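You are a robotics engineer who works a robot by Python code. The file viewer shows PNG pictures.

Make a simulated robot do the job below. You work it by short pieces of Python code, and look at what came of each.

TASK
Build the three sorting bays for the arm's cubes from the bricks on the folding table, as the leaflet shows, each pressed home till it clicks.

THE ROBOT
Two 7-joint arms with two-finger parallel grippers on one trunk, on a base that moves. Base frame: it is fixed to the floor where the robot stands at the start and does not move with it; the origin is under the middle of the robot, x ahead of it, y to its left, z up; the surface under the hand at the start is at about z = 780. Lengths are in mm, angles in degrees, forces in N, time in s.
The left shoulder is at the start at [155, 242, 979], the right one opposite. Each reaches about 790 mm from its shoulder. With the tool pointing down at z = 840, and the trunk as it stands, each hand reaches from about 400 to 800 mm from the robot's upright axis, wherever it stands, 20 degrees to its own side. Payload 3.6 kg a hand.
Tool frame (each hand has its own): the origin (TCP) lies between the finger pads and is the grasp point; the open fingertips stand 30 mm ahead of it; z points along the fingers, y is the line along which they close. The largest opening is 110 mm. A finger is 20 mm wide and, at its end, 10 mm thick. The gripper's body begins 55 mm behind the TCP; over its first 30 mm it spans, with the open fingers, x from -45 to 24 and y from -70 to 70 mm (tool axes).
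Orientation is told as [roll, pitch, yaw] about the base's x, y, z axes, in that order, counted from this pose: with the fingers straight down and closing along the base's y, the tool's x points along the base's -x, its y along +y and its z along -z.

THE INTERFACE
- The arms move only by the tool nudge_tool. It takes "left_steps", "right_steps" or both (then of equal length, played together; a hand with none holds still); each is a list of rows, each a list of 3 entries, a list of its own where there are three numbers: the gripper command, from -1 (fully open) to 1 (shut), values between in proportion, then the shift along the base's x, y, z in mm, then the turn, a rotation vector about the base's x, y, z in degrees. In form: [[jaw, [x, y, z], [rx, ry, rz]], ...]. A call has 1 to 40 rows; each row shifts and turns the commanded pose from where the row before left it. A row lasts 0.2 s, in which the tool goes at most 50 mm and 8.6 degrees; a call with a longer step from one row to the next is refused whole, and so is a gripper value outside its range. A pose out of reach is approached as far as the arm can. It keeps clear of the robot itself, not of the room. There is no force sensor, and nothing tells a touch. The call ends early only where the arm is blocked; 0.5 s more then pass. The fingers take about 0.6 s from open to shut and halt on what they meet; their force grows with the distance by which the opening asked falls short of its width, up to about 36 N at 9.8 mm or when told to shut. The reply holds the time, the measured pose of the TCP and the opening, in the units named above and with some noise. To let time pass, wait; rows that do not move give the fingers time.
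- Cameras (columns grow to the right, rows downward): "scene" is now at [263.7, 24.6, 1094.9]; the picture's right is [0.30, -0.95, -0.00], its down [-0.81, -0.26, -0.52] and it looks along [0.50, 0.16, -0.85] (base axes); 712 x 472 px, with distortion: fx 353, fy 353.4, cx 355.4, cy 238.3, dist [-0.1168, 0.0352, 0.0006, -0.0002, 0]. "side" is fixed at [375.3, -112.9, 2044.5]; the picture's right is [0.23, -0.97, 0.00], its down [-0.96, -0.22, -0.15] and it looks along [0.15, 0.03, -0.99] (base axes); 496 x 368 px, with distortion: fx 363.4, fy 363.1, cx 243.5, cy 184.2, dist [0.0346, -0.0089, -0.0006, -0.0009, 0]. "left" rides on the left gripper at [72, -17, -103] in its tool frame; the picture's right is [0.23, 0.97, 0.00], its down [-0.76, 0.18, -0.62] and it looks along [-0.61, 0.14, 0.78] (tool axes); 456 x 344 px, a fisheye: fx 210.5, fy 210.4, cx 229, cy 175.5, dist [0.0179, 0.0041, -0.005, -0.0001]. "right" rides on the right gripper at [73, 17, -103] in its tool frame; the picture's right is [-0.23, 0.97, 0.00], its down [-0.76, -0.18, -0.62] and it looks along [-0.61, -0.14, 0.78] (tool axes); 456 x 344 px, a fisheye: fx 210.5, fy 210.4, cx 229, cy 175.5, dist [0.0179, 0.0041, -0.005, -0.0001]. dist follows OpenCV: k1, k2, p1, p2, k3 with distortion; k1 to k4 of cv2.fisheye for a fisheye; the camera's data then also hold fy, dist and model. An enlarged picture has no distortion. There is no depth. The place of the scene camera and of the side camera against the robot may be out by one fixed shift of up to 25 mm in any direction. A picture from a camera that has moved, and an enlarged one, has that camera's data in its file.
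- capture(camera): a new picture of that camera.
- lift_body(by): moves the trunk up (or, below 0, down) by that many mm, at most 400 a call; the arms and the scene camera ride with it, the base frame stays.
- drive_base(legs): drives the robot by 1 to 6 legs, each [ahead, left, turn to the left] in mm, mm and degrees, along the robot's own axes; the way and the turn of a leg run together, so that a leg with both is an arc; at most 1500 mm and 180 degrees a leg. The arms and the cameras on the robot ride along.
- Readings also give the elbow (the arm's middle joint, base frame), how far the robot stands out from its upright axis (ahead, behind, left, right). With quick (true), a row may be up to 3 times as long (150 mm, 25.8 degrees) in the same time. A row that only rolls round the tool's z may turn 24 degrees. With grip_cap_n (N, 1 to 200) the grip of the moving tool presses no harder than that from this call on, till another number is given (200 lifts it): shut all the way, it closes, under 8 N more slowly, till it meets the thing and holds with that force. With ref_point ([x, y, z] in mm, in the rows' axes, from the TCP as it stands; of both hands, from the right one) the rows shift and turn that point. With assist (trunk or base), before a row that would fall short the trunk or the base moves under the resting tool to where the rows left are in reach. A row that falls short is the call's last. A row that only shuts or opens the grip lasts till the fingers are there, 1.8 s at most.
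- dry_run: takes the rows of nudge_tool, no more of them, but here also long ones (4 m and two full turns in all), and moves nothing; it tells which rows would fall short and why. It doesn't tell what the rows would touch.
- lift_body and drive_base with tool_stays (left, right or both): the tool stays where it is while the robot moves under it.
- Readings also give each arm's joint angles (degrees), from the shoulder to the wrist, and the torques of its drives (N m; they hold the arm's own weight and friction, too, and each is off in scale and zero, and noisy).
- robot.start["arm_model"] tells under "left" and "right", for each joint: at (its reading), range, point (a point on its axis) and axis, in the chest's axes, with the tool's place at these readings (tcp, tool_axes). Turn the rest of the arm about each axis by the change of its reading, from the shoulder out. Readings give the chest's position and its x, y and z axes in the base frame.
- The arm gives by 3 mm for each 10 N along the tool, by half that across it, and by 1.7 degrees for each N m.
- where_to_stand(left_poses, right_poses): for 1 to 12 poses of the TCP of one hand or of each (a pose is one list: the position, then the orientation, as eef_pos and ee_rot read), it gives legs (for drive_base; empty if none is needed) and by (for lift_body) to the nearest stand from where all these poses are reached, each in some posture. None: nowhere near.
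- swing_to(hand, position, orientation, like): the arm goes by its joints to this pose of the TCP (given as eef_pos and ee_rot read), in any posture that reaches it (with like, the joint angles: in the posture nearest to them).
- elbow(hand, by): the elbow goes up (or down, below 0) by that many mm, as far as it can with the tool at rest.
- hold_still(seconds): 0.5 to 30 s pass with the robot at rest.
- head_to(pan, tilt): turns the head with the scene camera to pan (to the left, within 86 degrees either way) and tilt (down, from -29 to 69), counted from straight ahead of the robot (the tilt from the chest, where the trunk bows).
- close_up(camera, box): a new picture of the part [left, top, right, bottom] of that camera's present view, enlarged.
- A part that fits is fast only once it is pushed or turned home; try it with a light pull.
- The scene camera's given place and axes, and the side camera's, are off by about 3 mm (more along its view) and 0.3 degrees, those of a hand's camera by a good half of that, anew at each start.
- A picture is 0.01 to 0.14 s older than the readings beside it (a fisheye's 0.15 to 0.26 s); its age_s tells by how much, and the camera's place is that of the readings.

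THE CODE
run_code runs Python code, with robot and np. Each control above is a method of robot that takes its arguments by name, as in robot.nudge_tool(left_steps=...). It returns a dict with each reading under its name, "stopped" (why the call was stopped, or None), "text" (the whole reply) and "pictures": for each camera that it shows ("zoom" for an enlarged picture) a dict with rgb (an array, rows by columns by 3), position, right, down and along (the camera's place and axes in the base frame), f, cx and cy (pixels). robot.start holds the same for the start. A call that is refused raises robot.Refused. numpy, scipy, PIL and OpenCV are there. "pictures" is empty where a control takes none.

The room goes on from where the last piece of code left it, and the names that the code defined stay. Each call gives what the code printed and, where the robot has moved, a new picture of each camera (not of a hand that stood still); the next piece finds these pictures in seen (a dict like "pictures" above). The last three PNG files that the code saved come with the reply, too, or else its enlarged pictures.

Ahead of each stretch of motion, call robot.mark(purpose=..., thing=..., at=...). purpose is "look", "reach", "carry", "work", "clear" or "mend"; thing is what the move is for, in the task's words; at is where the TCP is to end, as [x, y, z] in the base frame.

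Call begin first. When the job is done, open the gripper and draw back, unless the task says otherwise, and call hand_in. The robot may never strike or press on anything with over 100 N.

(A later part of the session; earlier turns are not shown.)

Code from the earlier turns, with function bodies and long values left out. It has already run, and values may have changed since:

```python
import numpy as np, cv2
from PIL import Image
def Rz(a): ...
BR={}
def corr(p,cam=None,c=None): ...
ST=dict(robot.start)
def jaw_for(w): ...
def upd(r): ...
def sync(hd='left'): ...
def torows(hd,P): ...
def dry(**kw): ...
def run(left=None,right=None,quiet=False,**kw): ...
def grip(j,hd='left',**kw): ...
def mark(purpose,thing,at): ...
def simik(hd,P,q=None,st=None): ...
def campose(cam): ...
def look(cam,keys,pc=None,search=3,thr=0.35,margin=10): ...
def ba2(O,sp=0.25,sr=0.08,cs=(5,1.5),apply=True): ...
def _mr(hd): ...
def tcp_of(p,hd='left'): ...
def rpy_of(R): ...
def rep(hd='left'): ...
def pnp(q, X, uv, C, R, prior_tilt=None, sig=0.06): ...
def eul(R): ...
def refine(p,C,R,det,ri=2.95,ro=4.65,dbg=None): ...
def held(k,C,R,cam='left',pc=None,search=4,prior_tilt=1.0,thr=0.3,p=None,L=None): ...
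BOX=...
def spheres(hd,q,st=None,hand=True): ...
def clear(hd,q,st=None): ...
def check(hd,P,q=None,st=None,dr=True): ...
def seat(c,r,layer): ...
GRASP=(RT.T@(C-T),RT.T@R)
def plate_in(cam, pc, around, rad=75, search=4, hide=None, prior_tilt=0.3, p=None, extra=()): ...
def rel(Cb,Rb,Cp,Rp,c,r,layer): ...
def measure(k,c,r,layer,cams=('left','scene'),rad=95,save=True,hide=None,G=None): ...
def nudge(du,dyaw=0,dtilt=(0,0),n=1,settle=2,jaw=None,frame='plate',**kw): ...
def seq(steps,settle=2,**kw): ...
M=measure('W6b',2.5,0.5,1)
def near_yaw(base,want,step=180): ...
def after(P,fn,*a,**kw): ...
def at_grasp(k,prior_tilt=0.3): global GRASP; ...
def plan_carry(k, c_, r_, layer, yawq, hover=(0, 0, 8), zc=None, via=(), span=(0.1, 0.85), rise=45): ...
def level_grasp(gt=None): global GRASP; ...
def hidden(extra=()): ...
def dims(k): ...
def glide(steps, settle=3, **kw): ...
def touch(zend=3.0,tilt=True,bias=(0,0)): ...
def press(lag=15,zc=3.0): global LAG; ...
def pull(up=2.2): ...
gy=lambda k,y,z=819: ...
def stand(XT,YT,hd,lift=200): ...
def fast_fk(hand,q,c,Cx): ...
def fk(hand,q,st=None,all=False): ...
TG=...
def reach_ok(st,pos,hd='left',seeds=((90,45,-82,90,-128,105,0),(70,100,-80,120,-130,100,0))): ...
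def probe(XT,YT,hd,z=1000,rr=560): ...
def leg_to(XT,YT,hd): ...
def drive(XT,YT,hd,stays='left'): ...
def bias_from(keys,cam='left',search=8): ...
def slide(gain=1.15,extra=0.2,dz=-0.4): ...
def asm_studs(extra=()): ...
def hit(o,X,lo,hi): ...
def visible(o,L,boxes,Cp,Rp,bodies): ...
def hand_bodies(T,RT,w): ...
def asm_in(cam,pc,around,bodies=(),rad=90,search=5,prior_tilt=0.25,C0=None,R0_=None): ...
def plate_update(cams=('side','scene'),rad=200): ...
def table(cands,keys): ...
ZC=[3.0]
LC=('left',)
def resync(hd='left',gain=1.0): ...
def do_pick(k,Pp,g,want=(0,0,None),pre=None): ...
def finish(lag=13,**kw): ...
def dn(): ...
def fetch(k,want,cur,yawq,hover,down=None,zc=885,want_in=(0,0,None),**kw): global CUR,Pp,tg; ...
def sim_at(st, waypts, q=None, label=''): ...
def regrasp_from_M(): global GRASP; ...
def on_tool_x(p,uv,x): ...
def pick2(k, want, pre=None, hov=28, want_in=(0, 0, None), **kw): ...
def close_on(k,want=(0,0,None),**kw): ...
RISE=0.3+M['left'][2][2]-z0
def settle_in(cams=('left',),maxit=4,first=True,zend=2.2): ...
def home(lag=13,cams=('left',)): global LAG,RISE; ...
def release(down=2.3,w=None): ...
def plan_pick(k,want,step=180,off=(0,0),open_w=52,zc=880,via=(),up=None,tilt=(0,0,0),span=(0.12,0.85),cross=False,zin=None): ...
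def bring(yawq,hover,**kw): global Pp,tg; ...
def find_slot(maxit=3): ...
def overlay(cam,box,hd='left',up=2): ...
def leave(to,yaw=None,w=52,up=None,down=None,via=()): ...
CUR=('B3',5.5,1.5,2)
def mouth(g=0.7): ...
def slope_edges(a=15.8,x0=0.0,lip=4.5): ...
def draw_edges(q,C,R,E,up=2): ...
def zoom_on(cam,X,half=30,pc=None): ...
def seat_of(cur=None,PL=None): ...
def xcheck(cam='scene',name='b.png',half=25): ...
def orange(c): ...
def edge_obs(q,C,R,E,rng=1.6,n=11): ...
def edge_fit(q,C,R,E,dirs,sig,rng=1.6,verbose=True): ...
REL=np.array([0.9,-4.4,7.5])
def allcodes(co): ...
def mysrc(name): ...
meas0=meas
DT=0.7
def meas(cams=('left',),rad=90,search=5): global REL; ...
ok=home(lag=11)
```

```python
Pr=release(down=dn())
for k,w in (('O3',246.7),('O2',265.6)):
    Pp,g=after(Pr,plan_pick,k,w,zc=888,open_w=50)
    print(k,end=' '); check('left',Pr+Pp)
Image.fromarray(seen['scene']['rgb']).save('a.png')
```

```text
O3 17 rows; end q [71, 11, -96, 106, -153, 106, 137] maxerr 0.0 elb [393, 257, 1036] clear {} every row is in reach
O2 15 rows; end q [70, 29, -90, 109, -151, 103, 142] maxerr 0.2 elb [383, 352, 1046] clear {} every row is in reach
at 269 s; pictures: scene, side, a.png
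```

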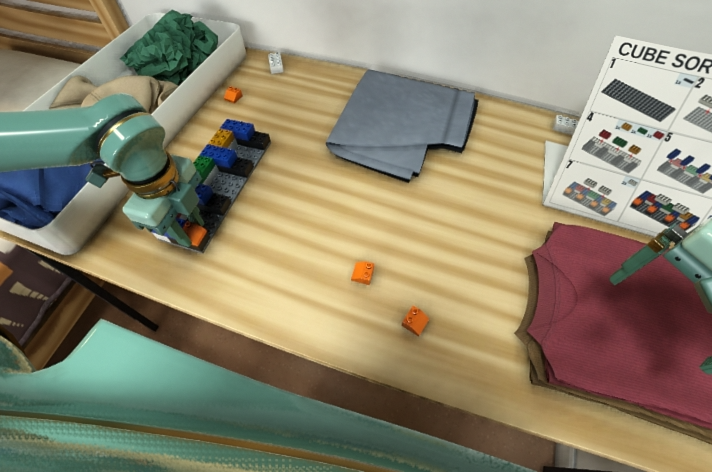

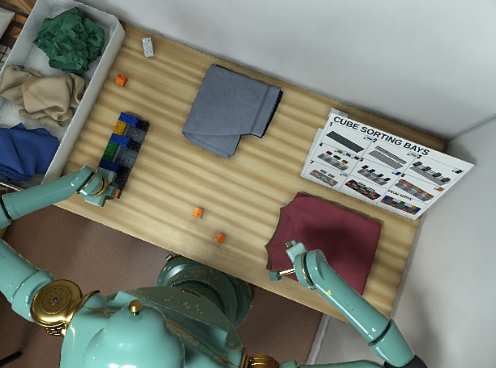

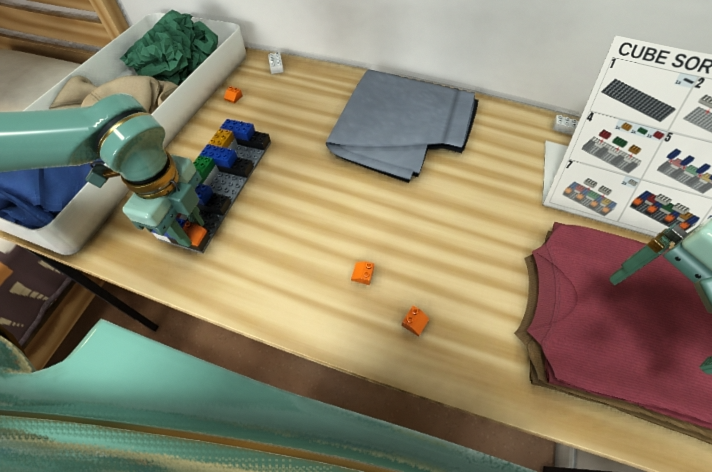

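```python
fetch('O3',246.7,(5.5,4.5,2),263.8,None,zc=888,open_w=50)
assert np.linalg.norm(GRASP[0][:2])<3 and 28<ST['left_grip_width']<32
bring(263.8,(0,-5,9),zc=888)
print(eul(M['left'][3]))
```

```text
17 rows; end q [71, 11, -96, 106, -153, 106, 137] maxerr 0.0 elb [393, 257, 1036] clear {} 
t=273.1 left tcp [347.  -29.3 815. ] [   0.13    0.09 -113.19] err [-3.  -1.7 -4.4] [ 0.03 -0.15  0.13] w 50.6 q [72, 11, -98, 106, -152, 104, 140] elb [398, 253, 1040]
O3 in tool [ 0.4   1.74 12.2 ] yaw diff -0.38 n 2 rms 0.0 vs map [-1.2 -2.  -1.8]
t=274.2 left tcp [350.7 -29.1 818.3] [   0.14   -0.13 -113.17] err [-1.  -1.1 -3.7] [-0.17 -0.08  0.15] w 30.2 q [72, 11, -97, 106, -151, 104, 139] elb [398, 259, 1042]
O3 in tool [-0.92  0.18 15.39] yaw diff -0.24 n 2 rms 0.0 vs map [ 0.5 -2.4 -1.7]
scene plate [548.27 379.1  792.27] [548.7  379.49 791.68] [-0.01  0.03 -6.3 ] 24 0.07
side plate [548.15 379.63 791.63] [548.14 379.62 791.68] [-0.02  0.05 -6.29] 78 0.14
16 rows; end q [75, 69, -87, 104, -129, 88, 103] maxerr 0.2 elb [280, 521, 1129] clear {} 
t=277.5 left tcp [500.9 346.1 852.8] [  0.29   0.19 -96.36] err [ 4.1 -2.4 -1.1] [ 0.3  -0.19 -0.3 ] w 30.2 q [77, 68, -90, 104, -129, 87, 104] elb [286, 519, 1133]
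left: rel [ 4.09 -6.44  6.33] ang [ 0.5  -0.13  0.35] | brick n=2 rms=0.00 sd=[0.09 0.35 0.65] in tool [-1.08  0.24 15.74] | asm n=38 rms=0.09 [549.08 378.13 792.27] [-0.18 -0.02 -6.44]
REL [ 4.09 -6.44  6.33] [ 0.5  -0.13  0.35]
  slope REL [ 4.   -6.08  6.93]
[  0.15258581   0.31968464 -96.08933727]
at 278 s; pictures: scene, left, side, a.png
```

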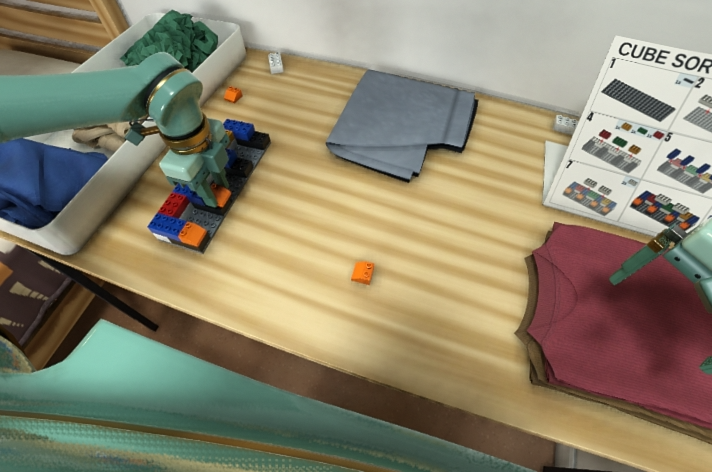

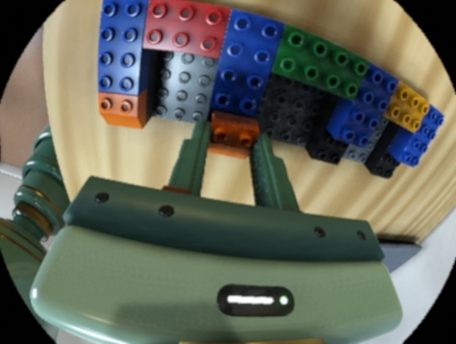

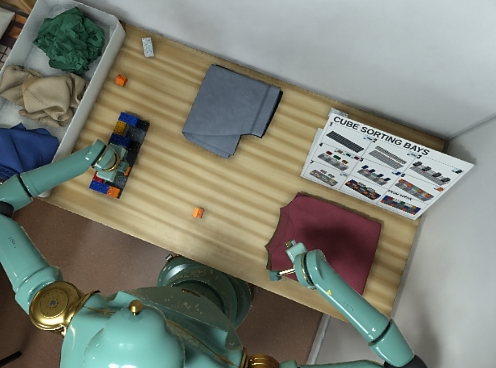

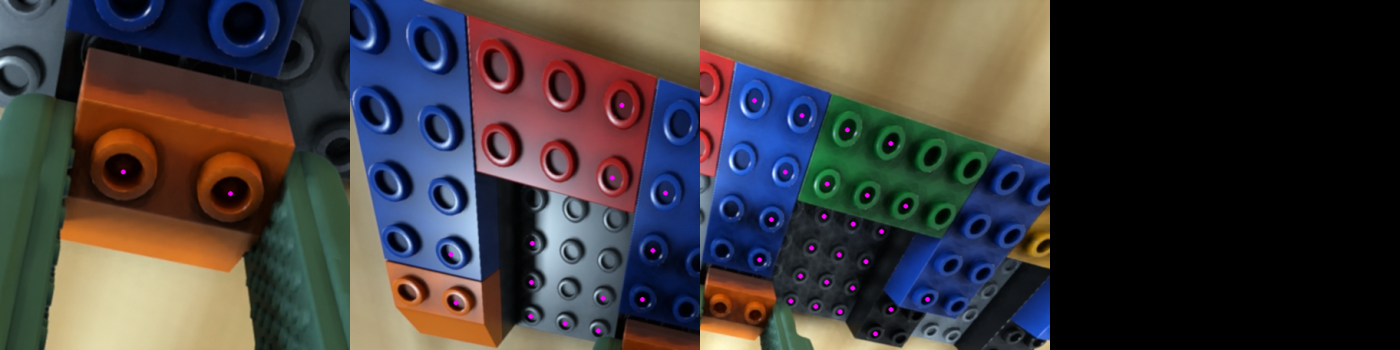

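```python
touch(zend=2.6,bias=(0,0.3)); ZC[0]=2.6; meas(LC)
ok=settle_in(LC,first=False,maxit=3); print(ok)
```

```text
t=279.0 left tcp [492.4 355.  848.3] [ -0.07  -0.38 -96.37] err [-1.2 -0.6 -1.4] [0.26 0.05 0.04] w 30.2 q [76, 70, -90, 104, -128, 86, 102] elb [282, 523, 1134]
left: rel [-2.1   0.17  4.07] ang [-0.13  0.17  0.16] | brick n=2 rms=0.00 sd=[0.09 0.36 0.64] in tool [-0.91  0.12 15.28] | asm n=38 rms=0.08 [545.91 379.54 790.42] [-0.12  0.04 -6.83]
REL [-2.1   0.17  4.07] [-0.13  0.17  0.16]
  slope REL [-2.18  0.54  4.66]
t=280.3 left tcp [495.6 353.7 847.6] [ -0.09  -0.37 -96.37] err [-0.9 -0.8 -1.8] [0.27 0.07 0.2 ] w 30.2 q [76, 69, -90, 104, -128, 86, 102] elb [280, 523, 1132]
left: rel [ 0.23 -0.23  3.55] ang [-0.08  0.21  0.28] | brick n=2 rms=0.00 sd=[0.09 0.36 0.64] in tool [-0.94  0.14 15.35] | asm n=36 rms=0.08 [546.9  378.76 790.25] [-0.17  0.01 -6.96]
REL [ 0.23 -0.23  3.55] [-0.08  0.21  0.28]
  slope REL [0.15 0.13 4.14]
True
at 280 s; pictures: scene, left, side, a.png
```

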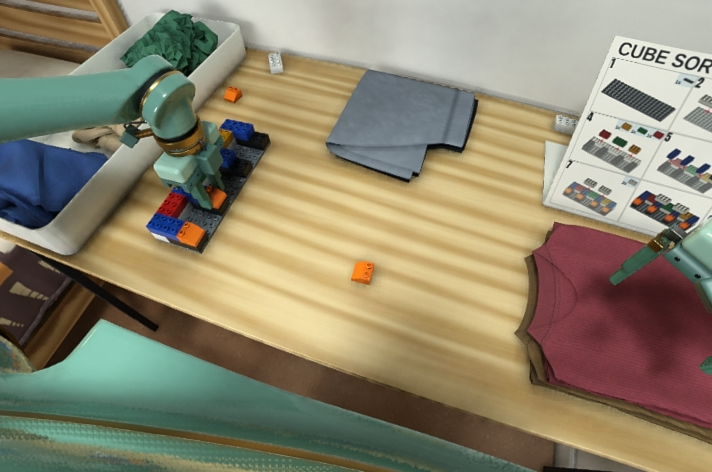

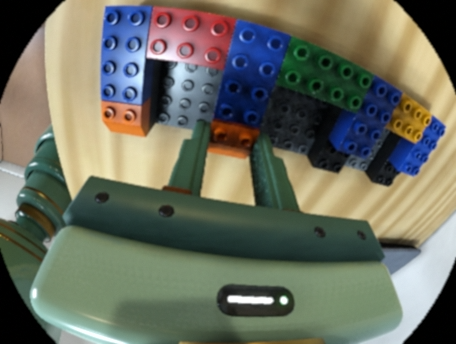

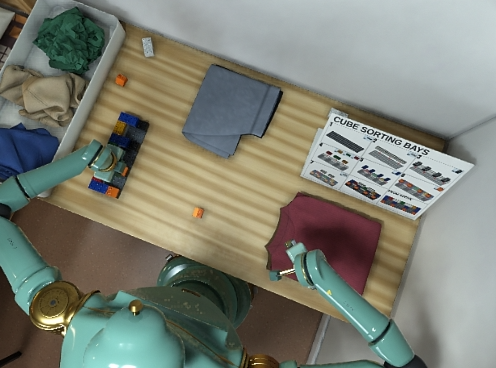

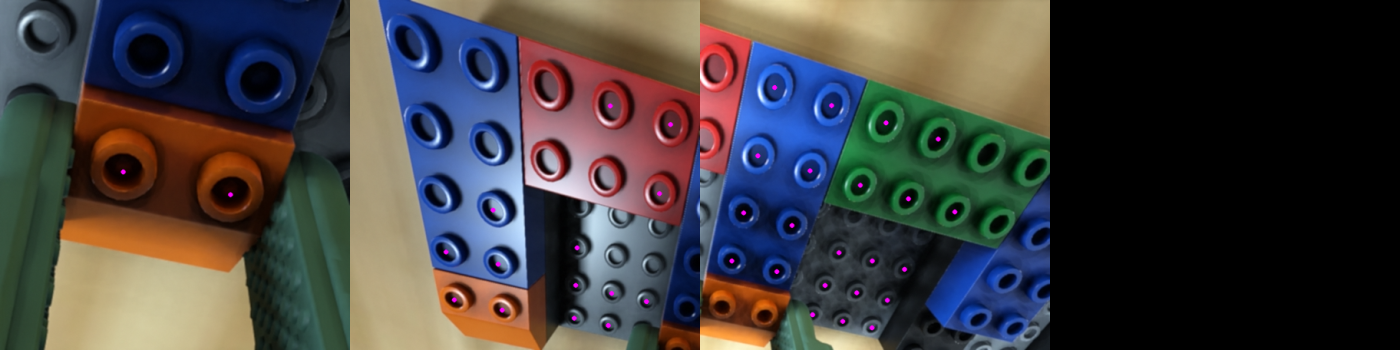

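```python
ok=home(lag=11); print(ok)
q_,C_,R_,PLs=xcheck()
```

```text
t=281.8 left tcp [496.7 353.2 843.3] [  0.15  -0.14 -96.81] err [ 0.2 -1.3  7.3] [ 0.48 -0.19 -0.24] w 30.2 q [76, 69, -90, 103, -128, 85, 102] elb [282, 522, 1129]
[5.64, 0.34, 2.32, 0.67, 0.02, -0.92, -0.01]
left: rel [ 0.14 -0.35 -0.33] ang [0.15 0.06 0.01] | brick n=2 rms=0.00 sd=[0.09 0.36 0.64] in tool [-0.95  0.12 15.35] | asm n=38 rms=0.09 [548.27 378.33 789.87] [-0.16 -0.07 -7.08]
REL [ 0.14 -0.35 -0.33] [0.15 0.06 0.01]
  slope REL [0.06 0.01 0.26]
t=283.1 left tcp [497.5 354.  848.3] [ -0.3   -0.61 -96.91] err [ 0.9 -0.5 -1.3] [ 0.06  0.3  -0.34] w 30.2 q [76, 69, -89, 104, -127, 86, 101] elb [279, 524, 1132]
left: rel [-0.07 -0.46 -0.24] ang [ 0.48 -0.47 -0.05] | brick n=2 rms=0.00 sd=[0.08 0.36 0.64] in tool [-0.97  0.14 15.37] | asm n=37 rms=0.09 [548.46 378.49 793.47] [-0.97  0.9  -7.16]
REL [-0.07 -0.46 -0.24] [ 0.48 -0.47 -0.05]
  slope REL [-0.15 -0.09  0.35]
brick rose by 5.0
True
scene plate [549.14 380.1  795.07] [551.68 382.38 791.68] [-0.31  0.58 -7.09] 28 0.22
at 283 s; pictures: scene, side, a.png, b.png
```

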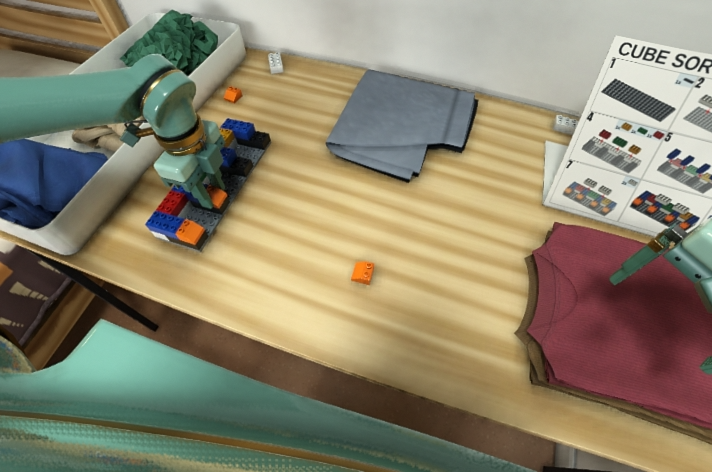

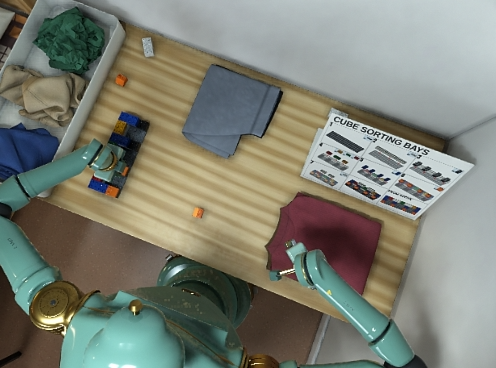

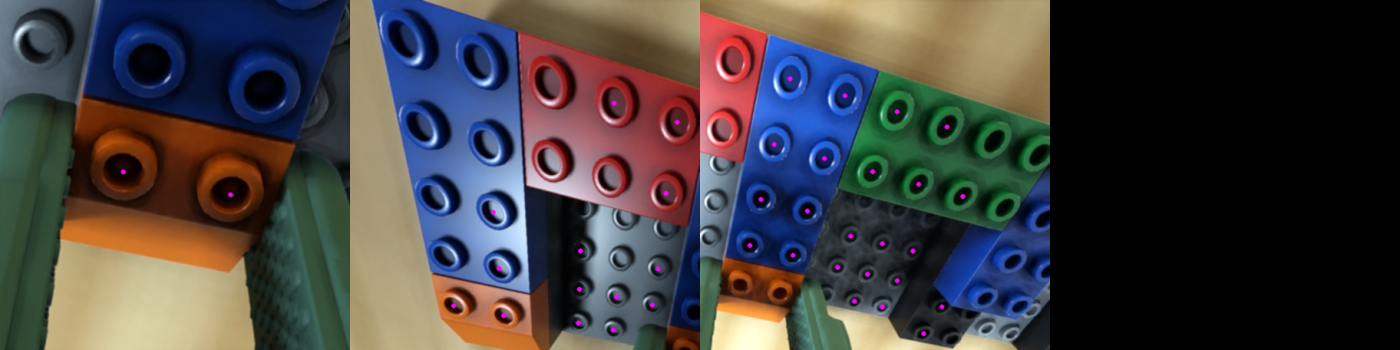

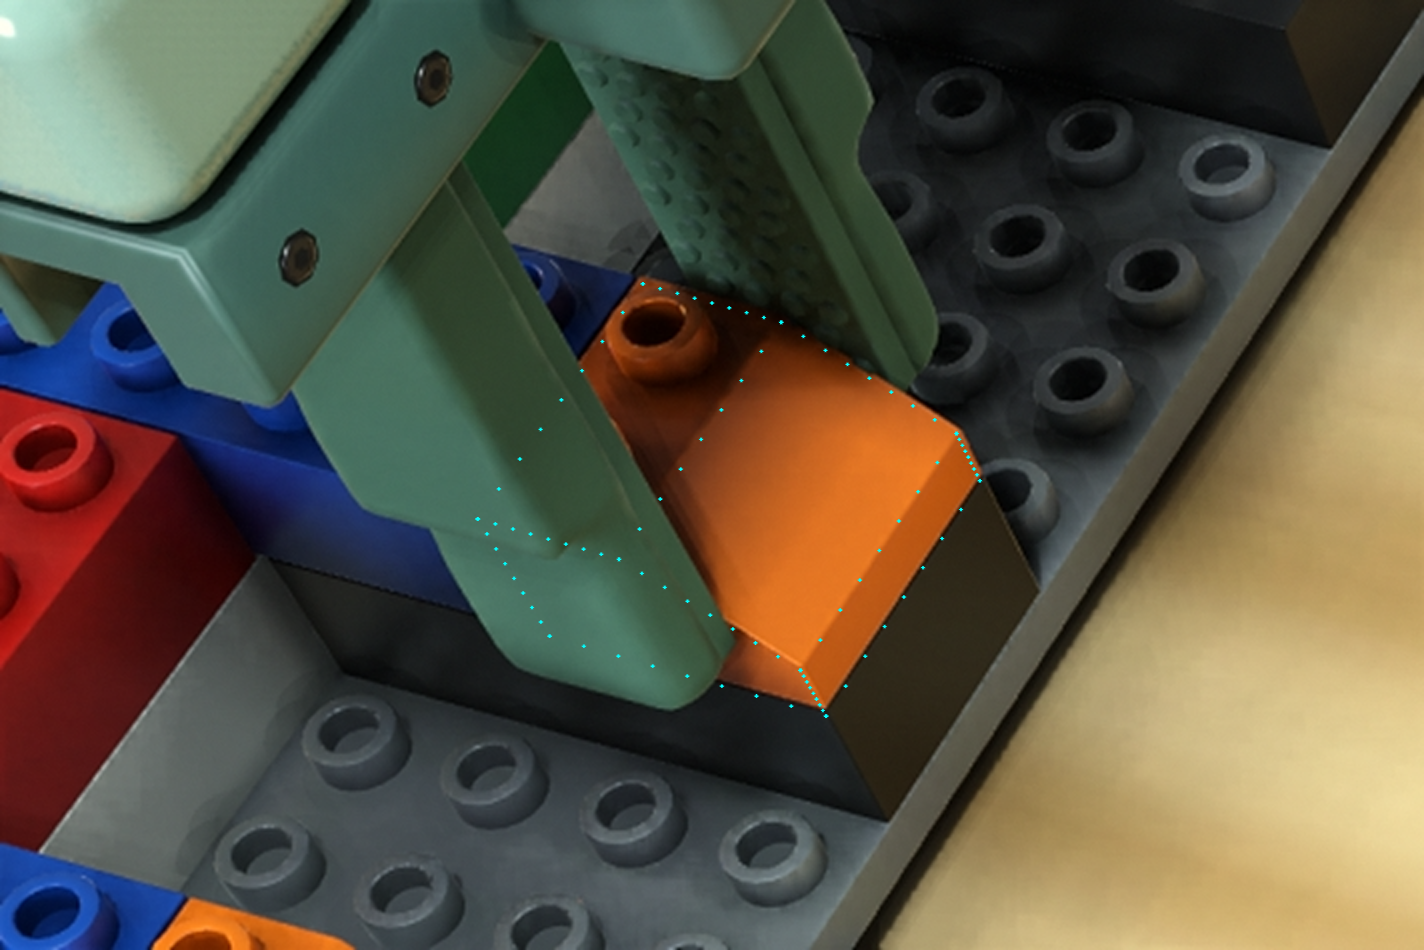

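```python
def dn(): return float(np.clip(0.75*RISE+0.9,1.8,4.8))
fetch('O2',265.6,(11.5,4.5,2),83.8,None,zc=888,open_w=50)
assert np.linalg.norm(GRASP[0][:2])<3 and 28<ST['left_grip_width']<32
bring(83.8,(0,-5,9.5),zc=888,span=(0.06,0.9))
print(eul(M['left'][3]))
```

```text
15 rows; end q [72, 29, -93, 109, -148, 100, 145] maxerr 0.2 elb [390, 352, 1057] clear {} 
t=286.5 left tcp [416.5  65.7 814.6] [  0.13   0.15 -94.47] err [ 0.3 -1.5 -4.9] [ 0.14 -0.14 -0.11] w 50.4 q [71, 28, -93, 109, -149, 101, 144] elb [384, 351, 1052]
O2 in tool [-0.29 -0.84 11.71] yaw diff -0.06 n 2 rms 0.0 vs map [-0.5 -1.7 -1.8]
t=287.7 left tcp [414.9  66.7 821.1] [  0.09   0.08 -94.42] err [-0.3 -0.2 -1.4] [ 0.07 -0.1  -0.06] w 30.7 q [72, 29, -92, 110, -149, 101, 144] elb [388, 350, 1054]
O2 in tool [-0.33  0.13 16.15] yaw diff -0.25 n 2 rms 0.0 vs map [-1.1 -0.7  0.4]
scene plate [548.84 380.42 791.83] [548.95 380.52 791.68] [-0.   -0.03 -6.97] 38 0.1
side plate [548.48 380.76 791.23] [548.42 380.58 791.68] [-0.06 -0.01 -6.97] 73 0.14
30 rows; end q [98, 51, -116, 79, -106, 75, -84] maxerr 0.2 elb [360, 458, 1169] clear {} 
t=293.8 left tcp [591.9 336.4 854. ] [ 0.04  0.14 83.24] err [-0.4 -0.7 -1.2] [-0.07 -0.05 -0.04] w 30.7 q [97, 51, -115, 79, -106, 75, -84] elb [359, 460, 1167]
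left: rel [ 1.11 -4.64  7.94] ang [-0.29  0.16  0.58] | brick n=2 rms=0.00 sd=[0.08 0.44 0.65] in tool [-0.71  0.14 16.8 ] | asm n=24 rms=0.11 [547.93 379.89 790.87] [ 0.23 -0.22 -7.31]
REL [ 1.11 -4.64  7.94] [-0.29  0.16  0.58]
  slope REL [ 1.19 -5.    8.53]
[  0.05558723  -0.05951479 -96.72719312]
at 294 s; pictures: scene, left, side, a.png
```

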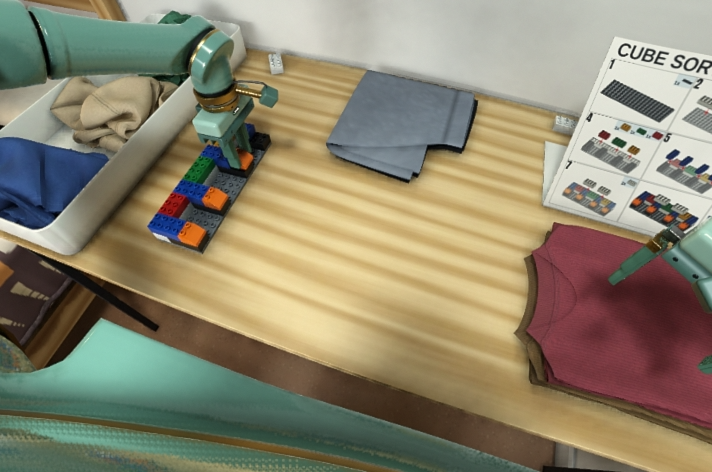

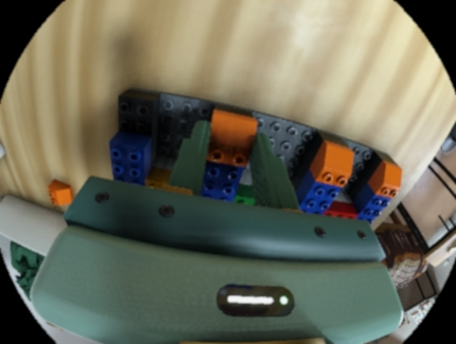

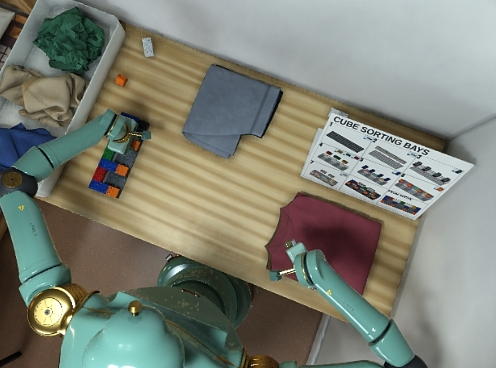

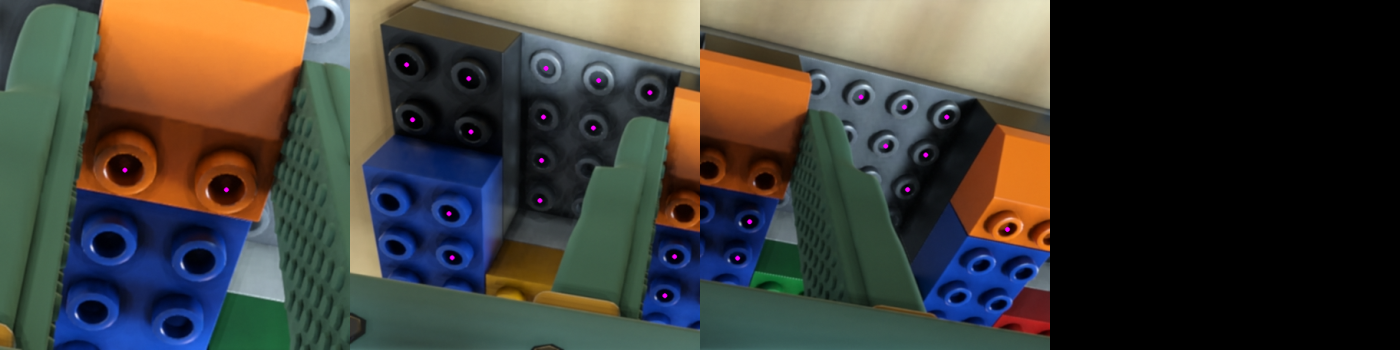

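```python
q_,C_,R_,PLs=xcheck(half=22)
v_=corr(campose('left'),'left')['position']-M['left'][2]; v_/=np.linalg.norm(v_); Rp_=Rz(PLs['yaw'])
a1=np.cross(v_,[0,0,1]); a1/=np.linalg.norm(a1); a2=np.cross(v_,a1)
x_=edge_fit(q_,C_,R_,slope_edges(15.7,0,7.4),[v_,a1,a2],[2,0.15,0.15]); print((REL+Rp_.T@(x_@np.array([v_,a1,a2]))).round(2))
```

```text
scene plate [548.66 380.13 792.12] [548.99 380.42 791.68] [-0.04  0.02 -6.93] 61 0.09
edge fit [-0.29 -0.02  0.14] 47 {1: (7, -0.01), 3: (1, 0.0), 4: (2, -0.13), 5: (6, -0.08), 6: (11, -0.25), 7: (11, 0.11), 11: (4, 0.05), 13: (2, 0.06), 14: (3, 0.03)}
[ 1.2  -4.96  8.22]
at 294 s; pictures: b.png
```

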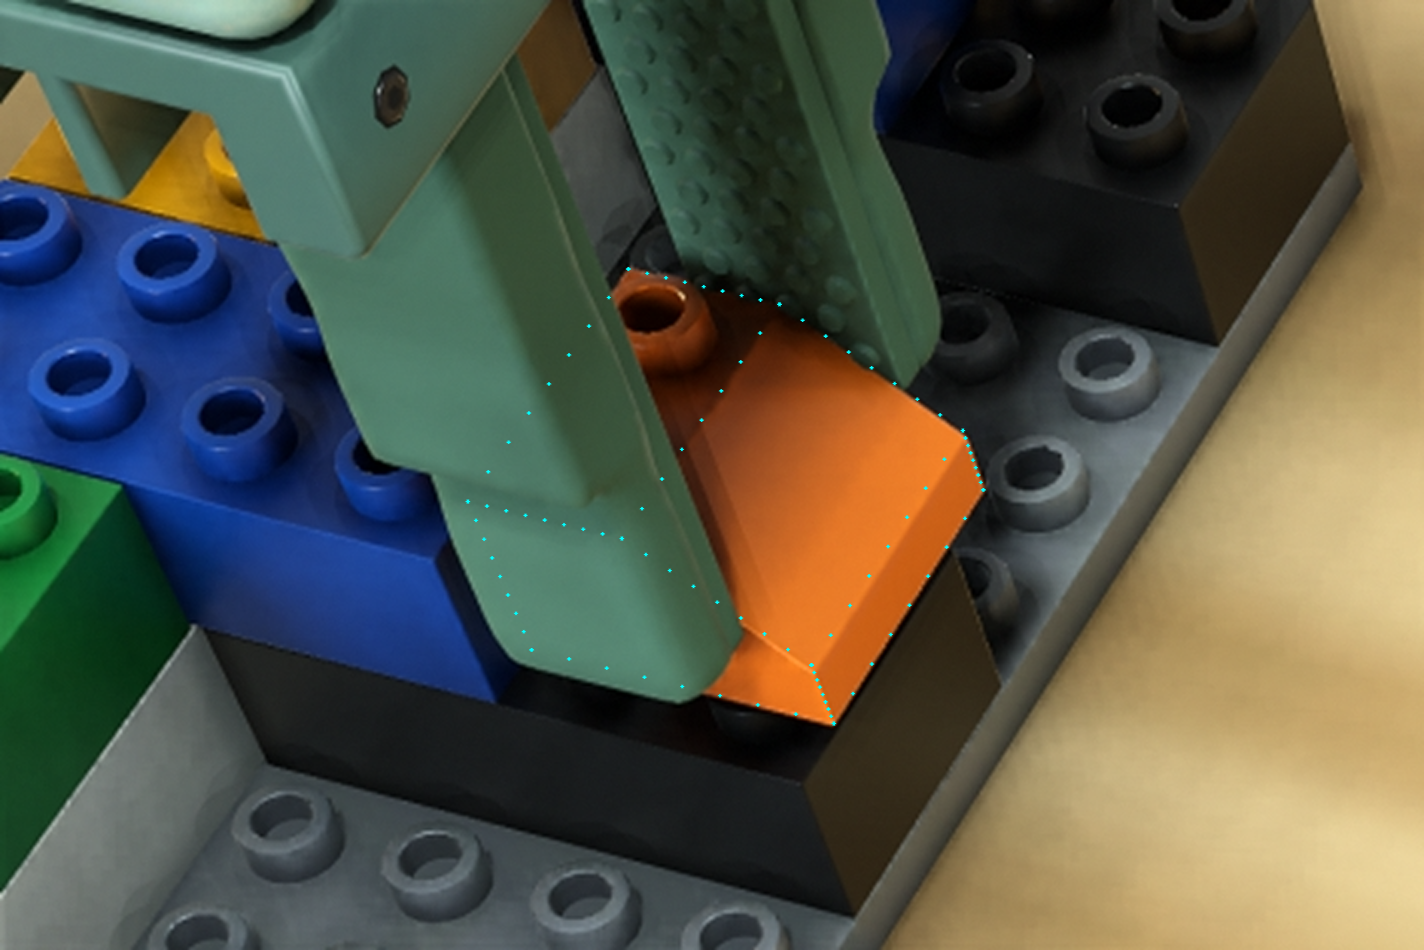

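```python
DT=0.45; REL=np.array([1.2,-4.9,8.25])
touch(zend=2.4); ZC[0]=2.4; meas(LC)
ok=settle_in(LC,first=False,maxit=3); print(ok)
q_,C_,R_,PLs=xcheck(half=22)
```

```text
t=295.3 left tcp [591.  344.3 849.2] [ 0.05  0.02 82.6 ] err [-0.5  2.4 -0.2] [-0.22  0.15 -0.09] w 30.7 q [96, 52, -115, 78, -106, 75, -85] elb [357, 457, 1164]
left: rel [-0.    0.36  3.37] ang [-0.28  0.18  0.01] | brick n=2 rms=0.00 sd=[0.08 0.44 0.65] in tool [-0.7   0.14 16.78] | asm n=25 rms=0.11 [547.57 382.81 790.64] [ 0.34 -0.22 -7.37]
REL [-0.    0.36  3.37] [-0.28  0.18  0.01]
  slope REL [0.05 0.13 3.75]
True
scene plate [548.53 380.8  792.08] [548.82 381.06 791.68] [-0.    0.06 -6.76] 60 0.08
at 295 s; pictures: scene, left, side, a.png, b.png
```

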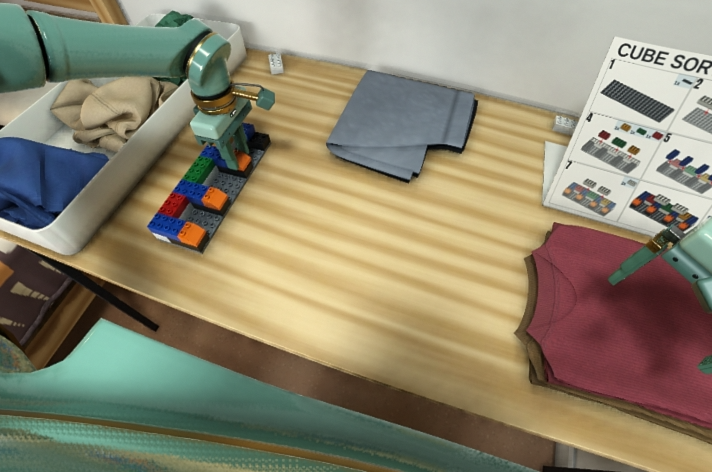

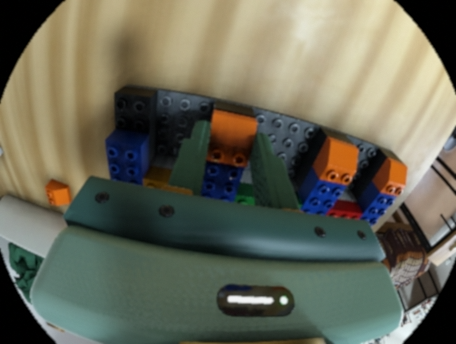

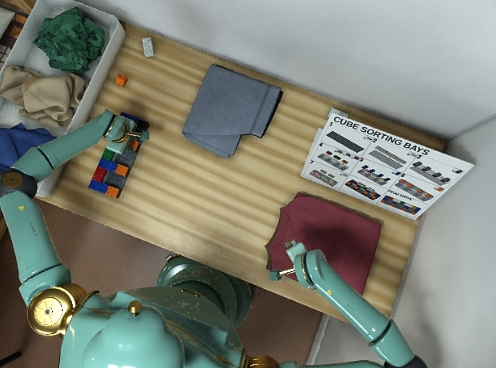

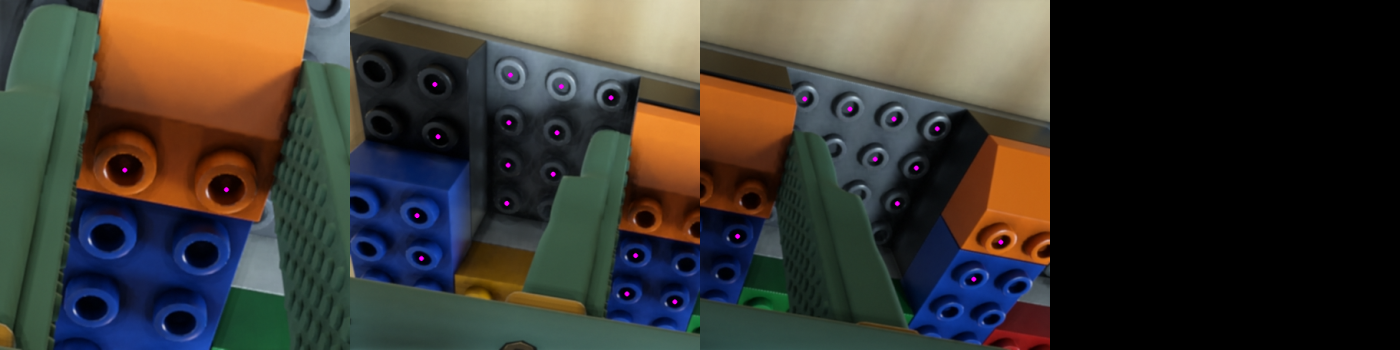

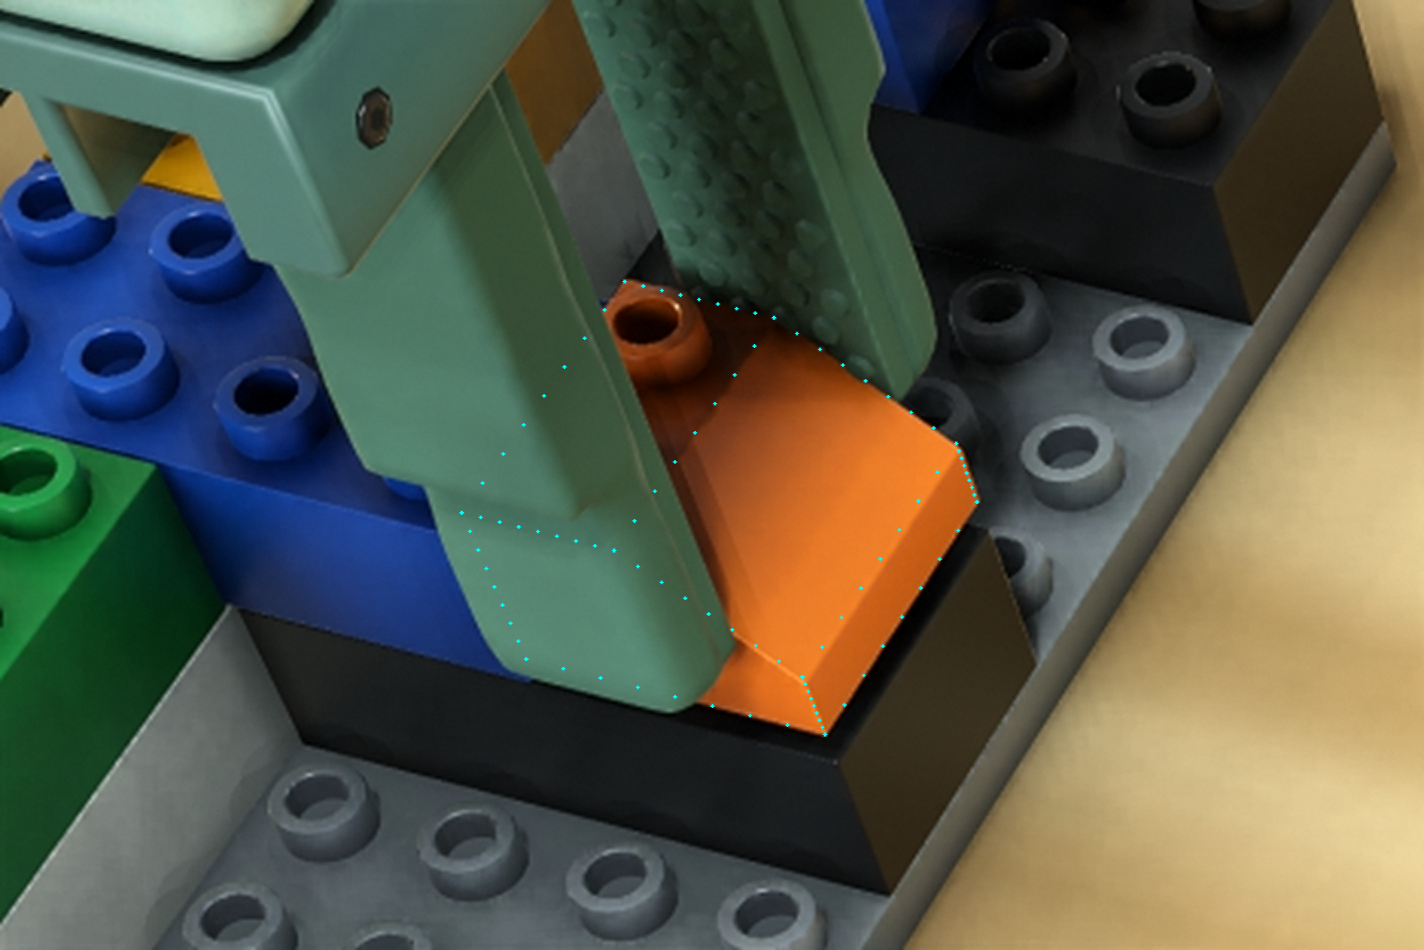

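```python
ok=home(lag=11); print(ok)
q_,C_,R_,PLs=xcheck(half=22)
```

```text
t=296.8 left tcp [592.7 341.7 844.8] [ 0.03  0.15 82.69] err [ 1.2 -0.3  8.8] [-0.34  0.15 -0.01] w 30.7 q [96, 51, -115, 77, -106, 74, -86] elb [360, 456, 1166]
[6.12, -2.01, 1.59, 0.92, 0.18, -0.83, 0.06]
left: rel [-0.11  0.35 -0.32] ang [-0.18 -0.02 -0.23] | brick n=2 rms=0.00 sd=[0.08 0.44 0.65] in tool [-0.72  0.15 16.78] | asm n=25 rms=0.11 [549.   379.79 790.  ] [ 0.11 -0.04 -7.08]
REL [-0.11  0.35 -0.32] [-0.18 -0.02 -0.23]
  slope REL [-0.05  0.12  0.06]
t=298.1 left tcp [591.8 342.4 848.9] [-0.26  0.04 82.62] err [ 0.3  0.5 -0.7] [-0.28 -0.16 -0.08] w 30.7 q [96, 52, -115, 79, -107, 74, -85] elb [357, 459, 1165]
left: rel [ 0.06  0.31 -0.19] ang [-0.17  0.36 -0.09] | brick n=2 rms=0.00 sd=[0.08 0.44 0.65] in tool [-0.7   0.14 16.75] | asm n=25 rms=0.11 [548.67 380.73 793.44] [ 0.2  -0.71 -7.29]
REL [ 0.06  0.31 -0.19] [-0.17  0.36 -0.09]
  slope REL [0.11 0.09 0.19]
brick rose by 4.1
True
scene plate [548.6 380.2 794.5] [550.69 382.09 791.68] [-0.2  -0.54 -7.04] 63 0.09
at 298 s; pictures: scene, side, a.png, b.png
```

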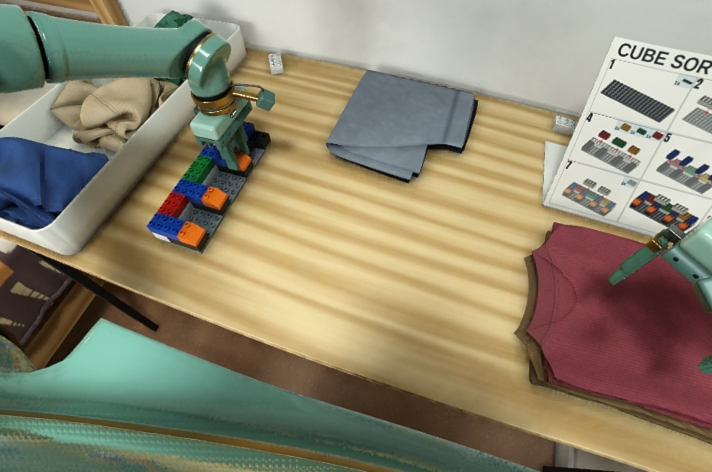

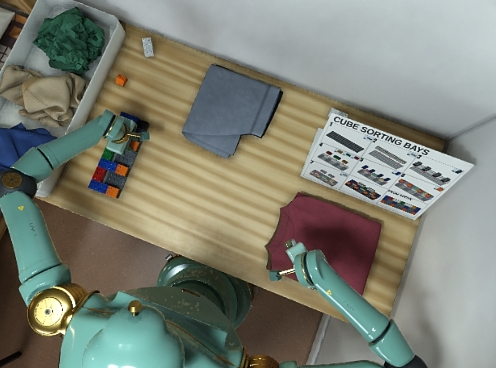

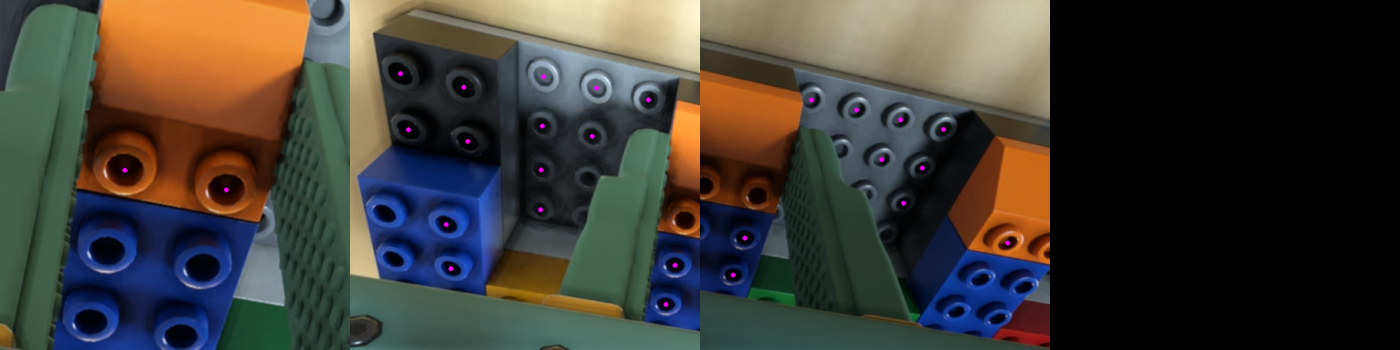

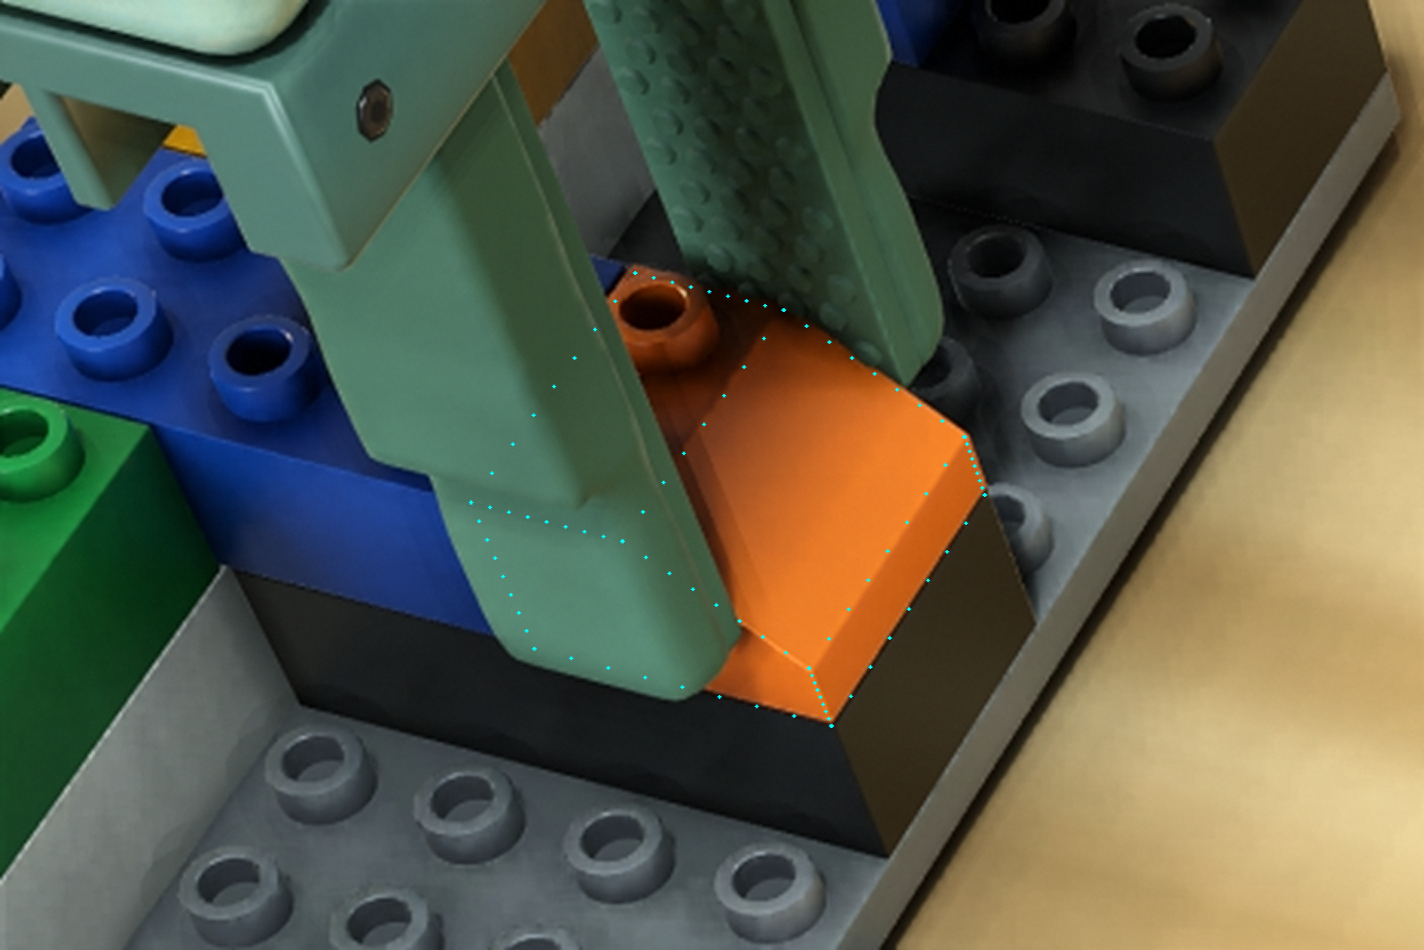

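```python
for n in ['reach_ok','clear','spheres','simik','leg_to','toT']:
    s=mysrc(n); print(s[1] if s else n)
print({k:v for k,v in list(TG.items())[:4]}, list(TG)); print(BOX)
```

```text
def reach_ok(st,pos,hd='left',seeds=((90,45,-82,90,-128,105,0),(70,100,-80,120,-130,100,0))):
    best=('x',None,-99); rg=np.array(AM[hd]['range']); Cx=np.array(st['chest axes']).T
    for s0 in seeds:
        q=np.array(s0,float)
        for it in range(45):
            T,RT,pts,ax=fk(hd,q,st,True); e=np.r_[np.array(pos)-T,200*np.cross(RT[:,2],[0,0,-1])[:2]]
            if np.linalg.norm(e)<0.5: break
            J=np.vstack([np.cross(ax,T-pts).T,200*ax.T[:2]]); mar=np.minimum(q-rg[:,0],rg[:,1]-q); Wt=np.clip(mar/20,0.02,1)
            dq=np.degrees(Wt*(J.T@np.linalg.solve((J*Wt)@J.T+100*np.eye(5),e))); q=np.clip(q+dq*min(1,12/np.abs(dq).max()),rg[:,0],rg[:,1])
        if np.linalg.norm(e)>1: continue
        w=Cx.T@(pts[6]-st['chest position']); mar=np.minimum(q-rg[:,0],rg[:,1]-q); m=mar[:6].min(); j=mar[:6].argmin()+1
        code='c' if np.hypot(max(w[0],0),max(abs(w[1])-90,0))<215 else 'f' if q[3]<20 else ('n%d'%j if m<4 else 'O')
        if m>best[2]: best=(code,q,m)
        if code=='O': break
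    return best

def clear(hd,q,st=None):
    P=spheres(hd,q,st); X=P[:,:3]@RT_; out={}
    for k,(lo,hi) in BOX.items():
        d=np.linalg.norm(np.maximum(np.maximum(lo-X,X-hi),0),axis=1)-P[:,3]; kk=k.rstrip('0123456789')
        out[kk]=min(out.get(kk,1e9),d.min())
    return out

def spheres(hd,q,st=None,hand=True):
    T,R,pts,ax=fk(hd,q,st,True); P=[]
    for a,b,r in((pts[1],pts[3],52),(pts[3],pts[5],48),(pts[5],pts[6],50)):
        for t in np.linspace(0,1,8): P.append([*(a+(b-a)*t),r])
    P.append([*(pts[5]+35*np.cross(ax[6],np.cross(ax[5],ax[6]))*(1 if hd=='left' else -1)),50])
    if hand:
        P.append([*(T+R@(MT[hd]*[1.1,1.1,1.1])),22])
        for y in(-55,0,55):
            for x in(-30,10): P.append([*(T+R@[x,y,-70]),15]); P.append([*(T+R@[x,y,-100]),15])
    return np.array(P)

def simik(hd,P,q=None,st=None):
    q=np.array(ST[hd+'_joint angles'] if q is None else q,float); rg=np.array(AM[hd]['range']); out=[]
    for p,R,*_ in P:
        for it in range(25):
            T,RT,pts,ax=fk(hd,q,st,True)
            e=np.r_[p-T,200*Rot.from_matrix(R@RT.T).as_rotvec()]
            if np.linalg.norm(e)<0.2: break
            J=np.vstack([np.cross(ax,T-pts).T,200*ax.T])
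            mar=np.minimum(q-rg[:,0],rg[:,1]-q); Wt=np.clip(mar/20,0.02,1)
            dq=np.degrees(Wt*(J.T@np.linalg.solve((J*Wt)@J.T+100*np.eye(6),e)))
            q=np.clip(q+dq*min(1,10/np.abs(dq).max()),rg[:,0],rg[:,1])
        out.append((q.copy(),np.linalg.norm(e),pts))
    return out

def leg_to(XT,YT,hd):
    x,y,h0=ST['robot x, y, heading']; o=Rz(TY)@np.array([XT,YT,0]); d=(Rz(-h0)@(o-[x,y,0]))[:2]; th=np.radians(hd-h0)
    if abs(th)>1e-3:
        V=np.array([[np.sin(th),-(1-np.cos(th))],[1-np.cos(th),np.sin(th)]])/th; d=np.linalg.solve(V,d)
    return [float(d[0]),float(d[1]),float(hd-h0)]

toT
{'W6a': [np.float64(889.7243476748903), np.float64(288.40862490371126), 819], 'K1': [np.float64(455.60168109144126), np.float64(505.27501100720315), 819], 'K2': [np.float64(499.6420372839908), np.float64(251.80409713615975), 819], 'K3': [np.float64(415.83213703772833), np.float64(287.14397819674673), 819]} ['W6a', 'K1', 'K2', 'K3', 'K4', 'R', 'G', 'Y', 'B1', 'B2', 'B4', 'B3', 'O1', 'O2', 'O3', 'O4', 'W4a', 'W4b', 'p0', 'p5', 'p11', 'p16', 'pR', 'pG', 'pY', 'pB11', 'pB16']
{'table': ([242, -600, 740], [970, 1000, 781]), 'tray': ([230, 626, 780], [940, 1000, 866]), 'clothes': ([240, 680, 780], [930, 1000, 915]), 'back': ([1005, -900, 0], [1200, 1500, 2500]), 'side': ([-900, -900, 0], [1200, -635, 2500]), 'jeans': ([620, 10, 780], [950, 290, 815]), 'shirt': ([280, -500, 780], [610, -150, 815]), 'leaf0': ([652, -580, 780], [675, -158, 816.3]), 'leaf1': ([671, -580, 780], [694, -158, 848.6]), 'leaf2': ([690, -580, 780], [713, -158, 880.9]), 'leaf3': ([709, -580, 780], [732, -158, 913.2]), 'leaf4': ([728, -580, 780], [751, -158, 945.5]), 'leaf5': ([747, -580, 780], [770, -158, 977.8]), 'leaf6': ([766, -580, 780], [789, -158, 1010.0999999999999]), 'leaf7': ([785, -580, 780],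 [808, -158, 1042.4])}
at 298 s; pictures: none, as the robot has not moved
```

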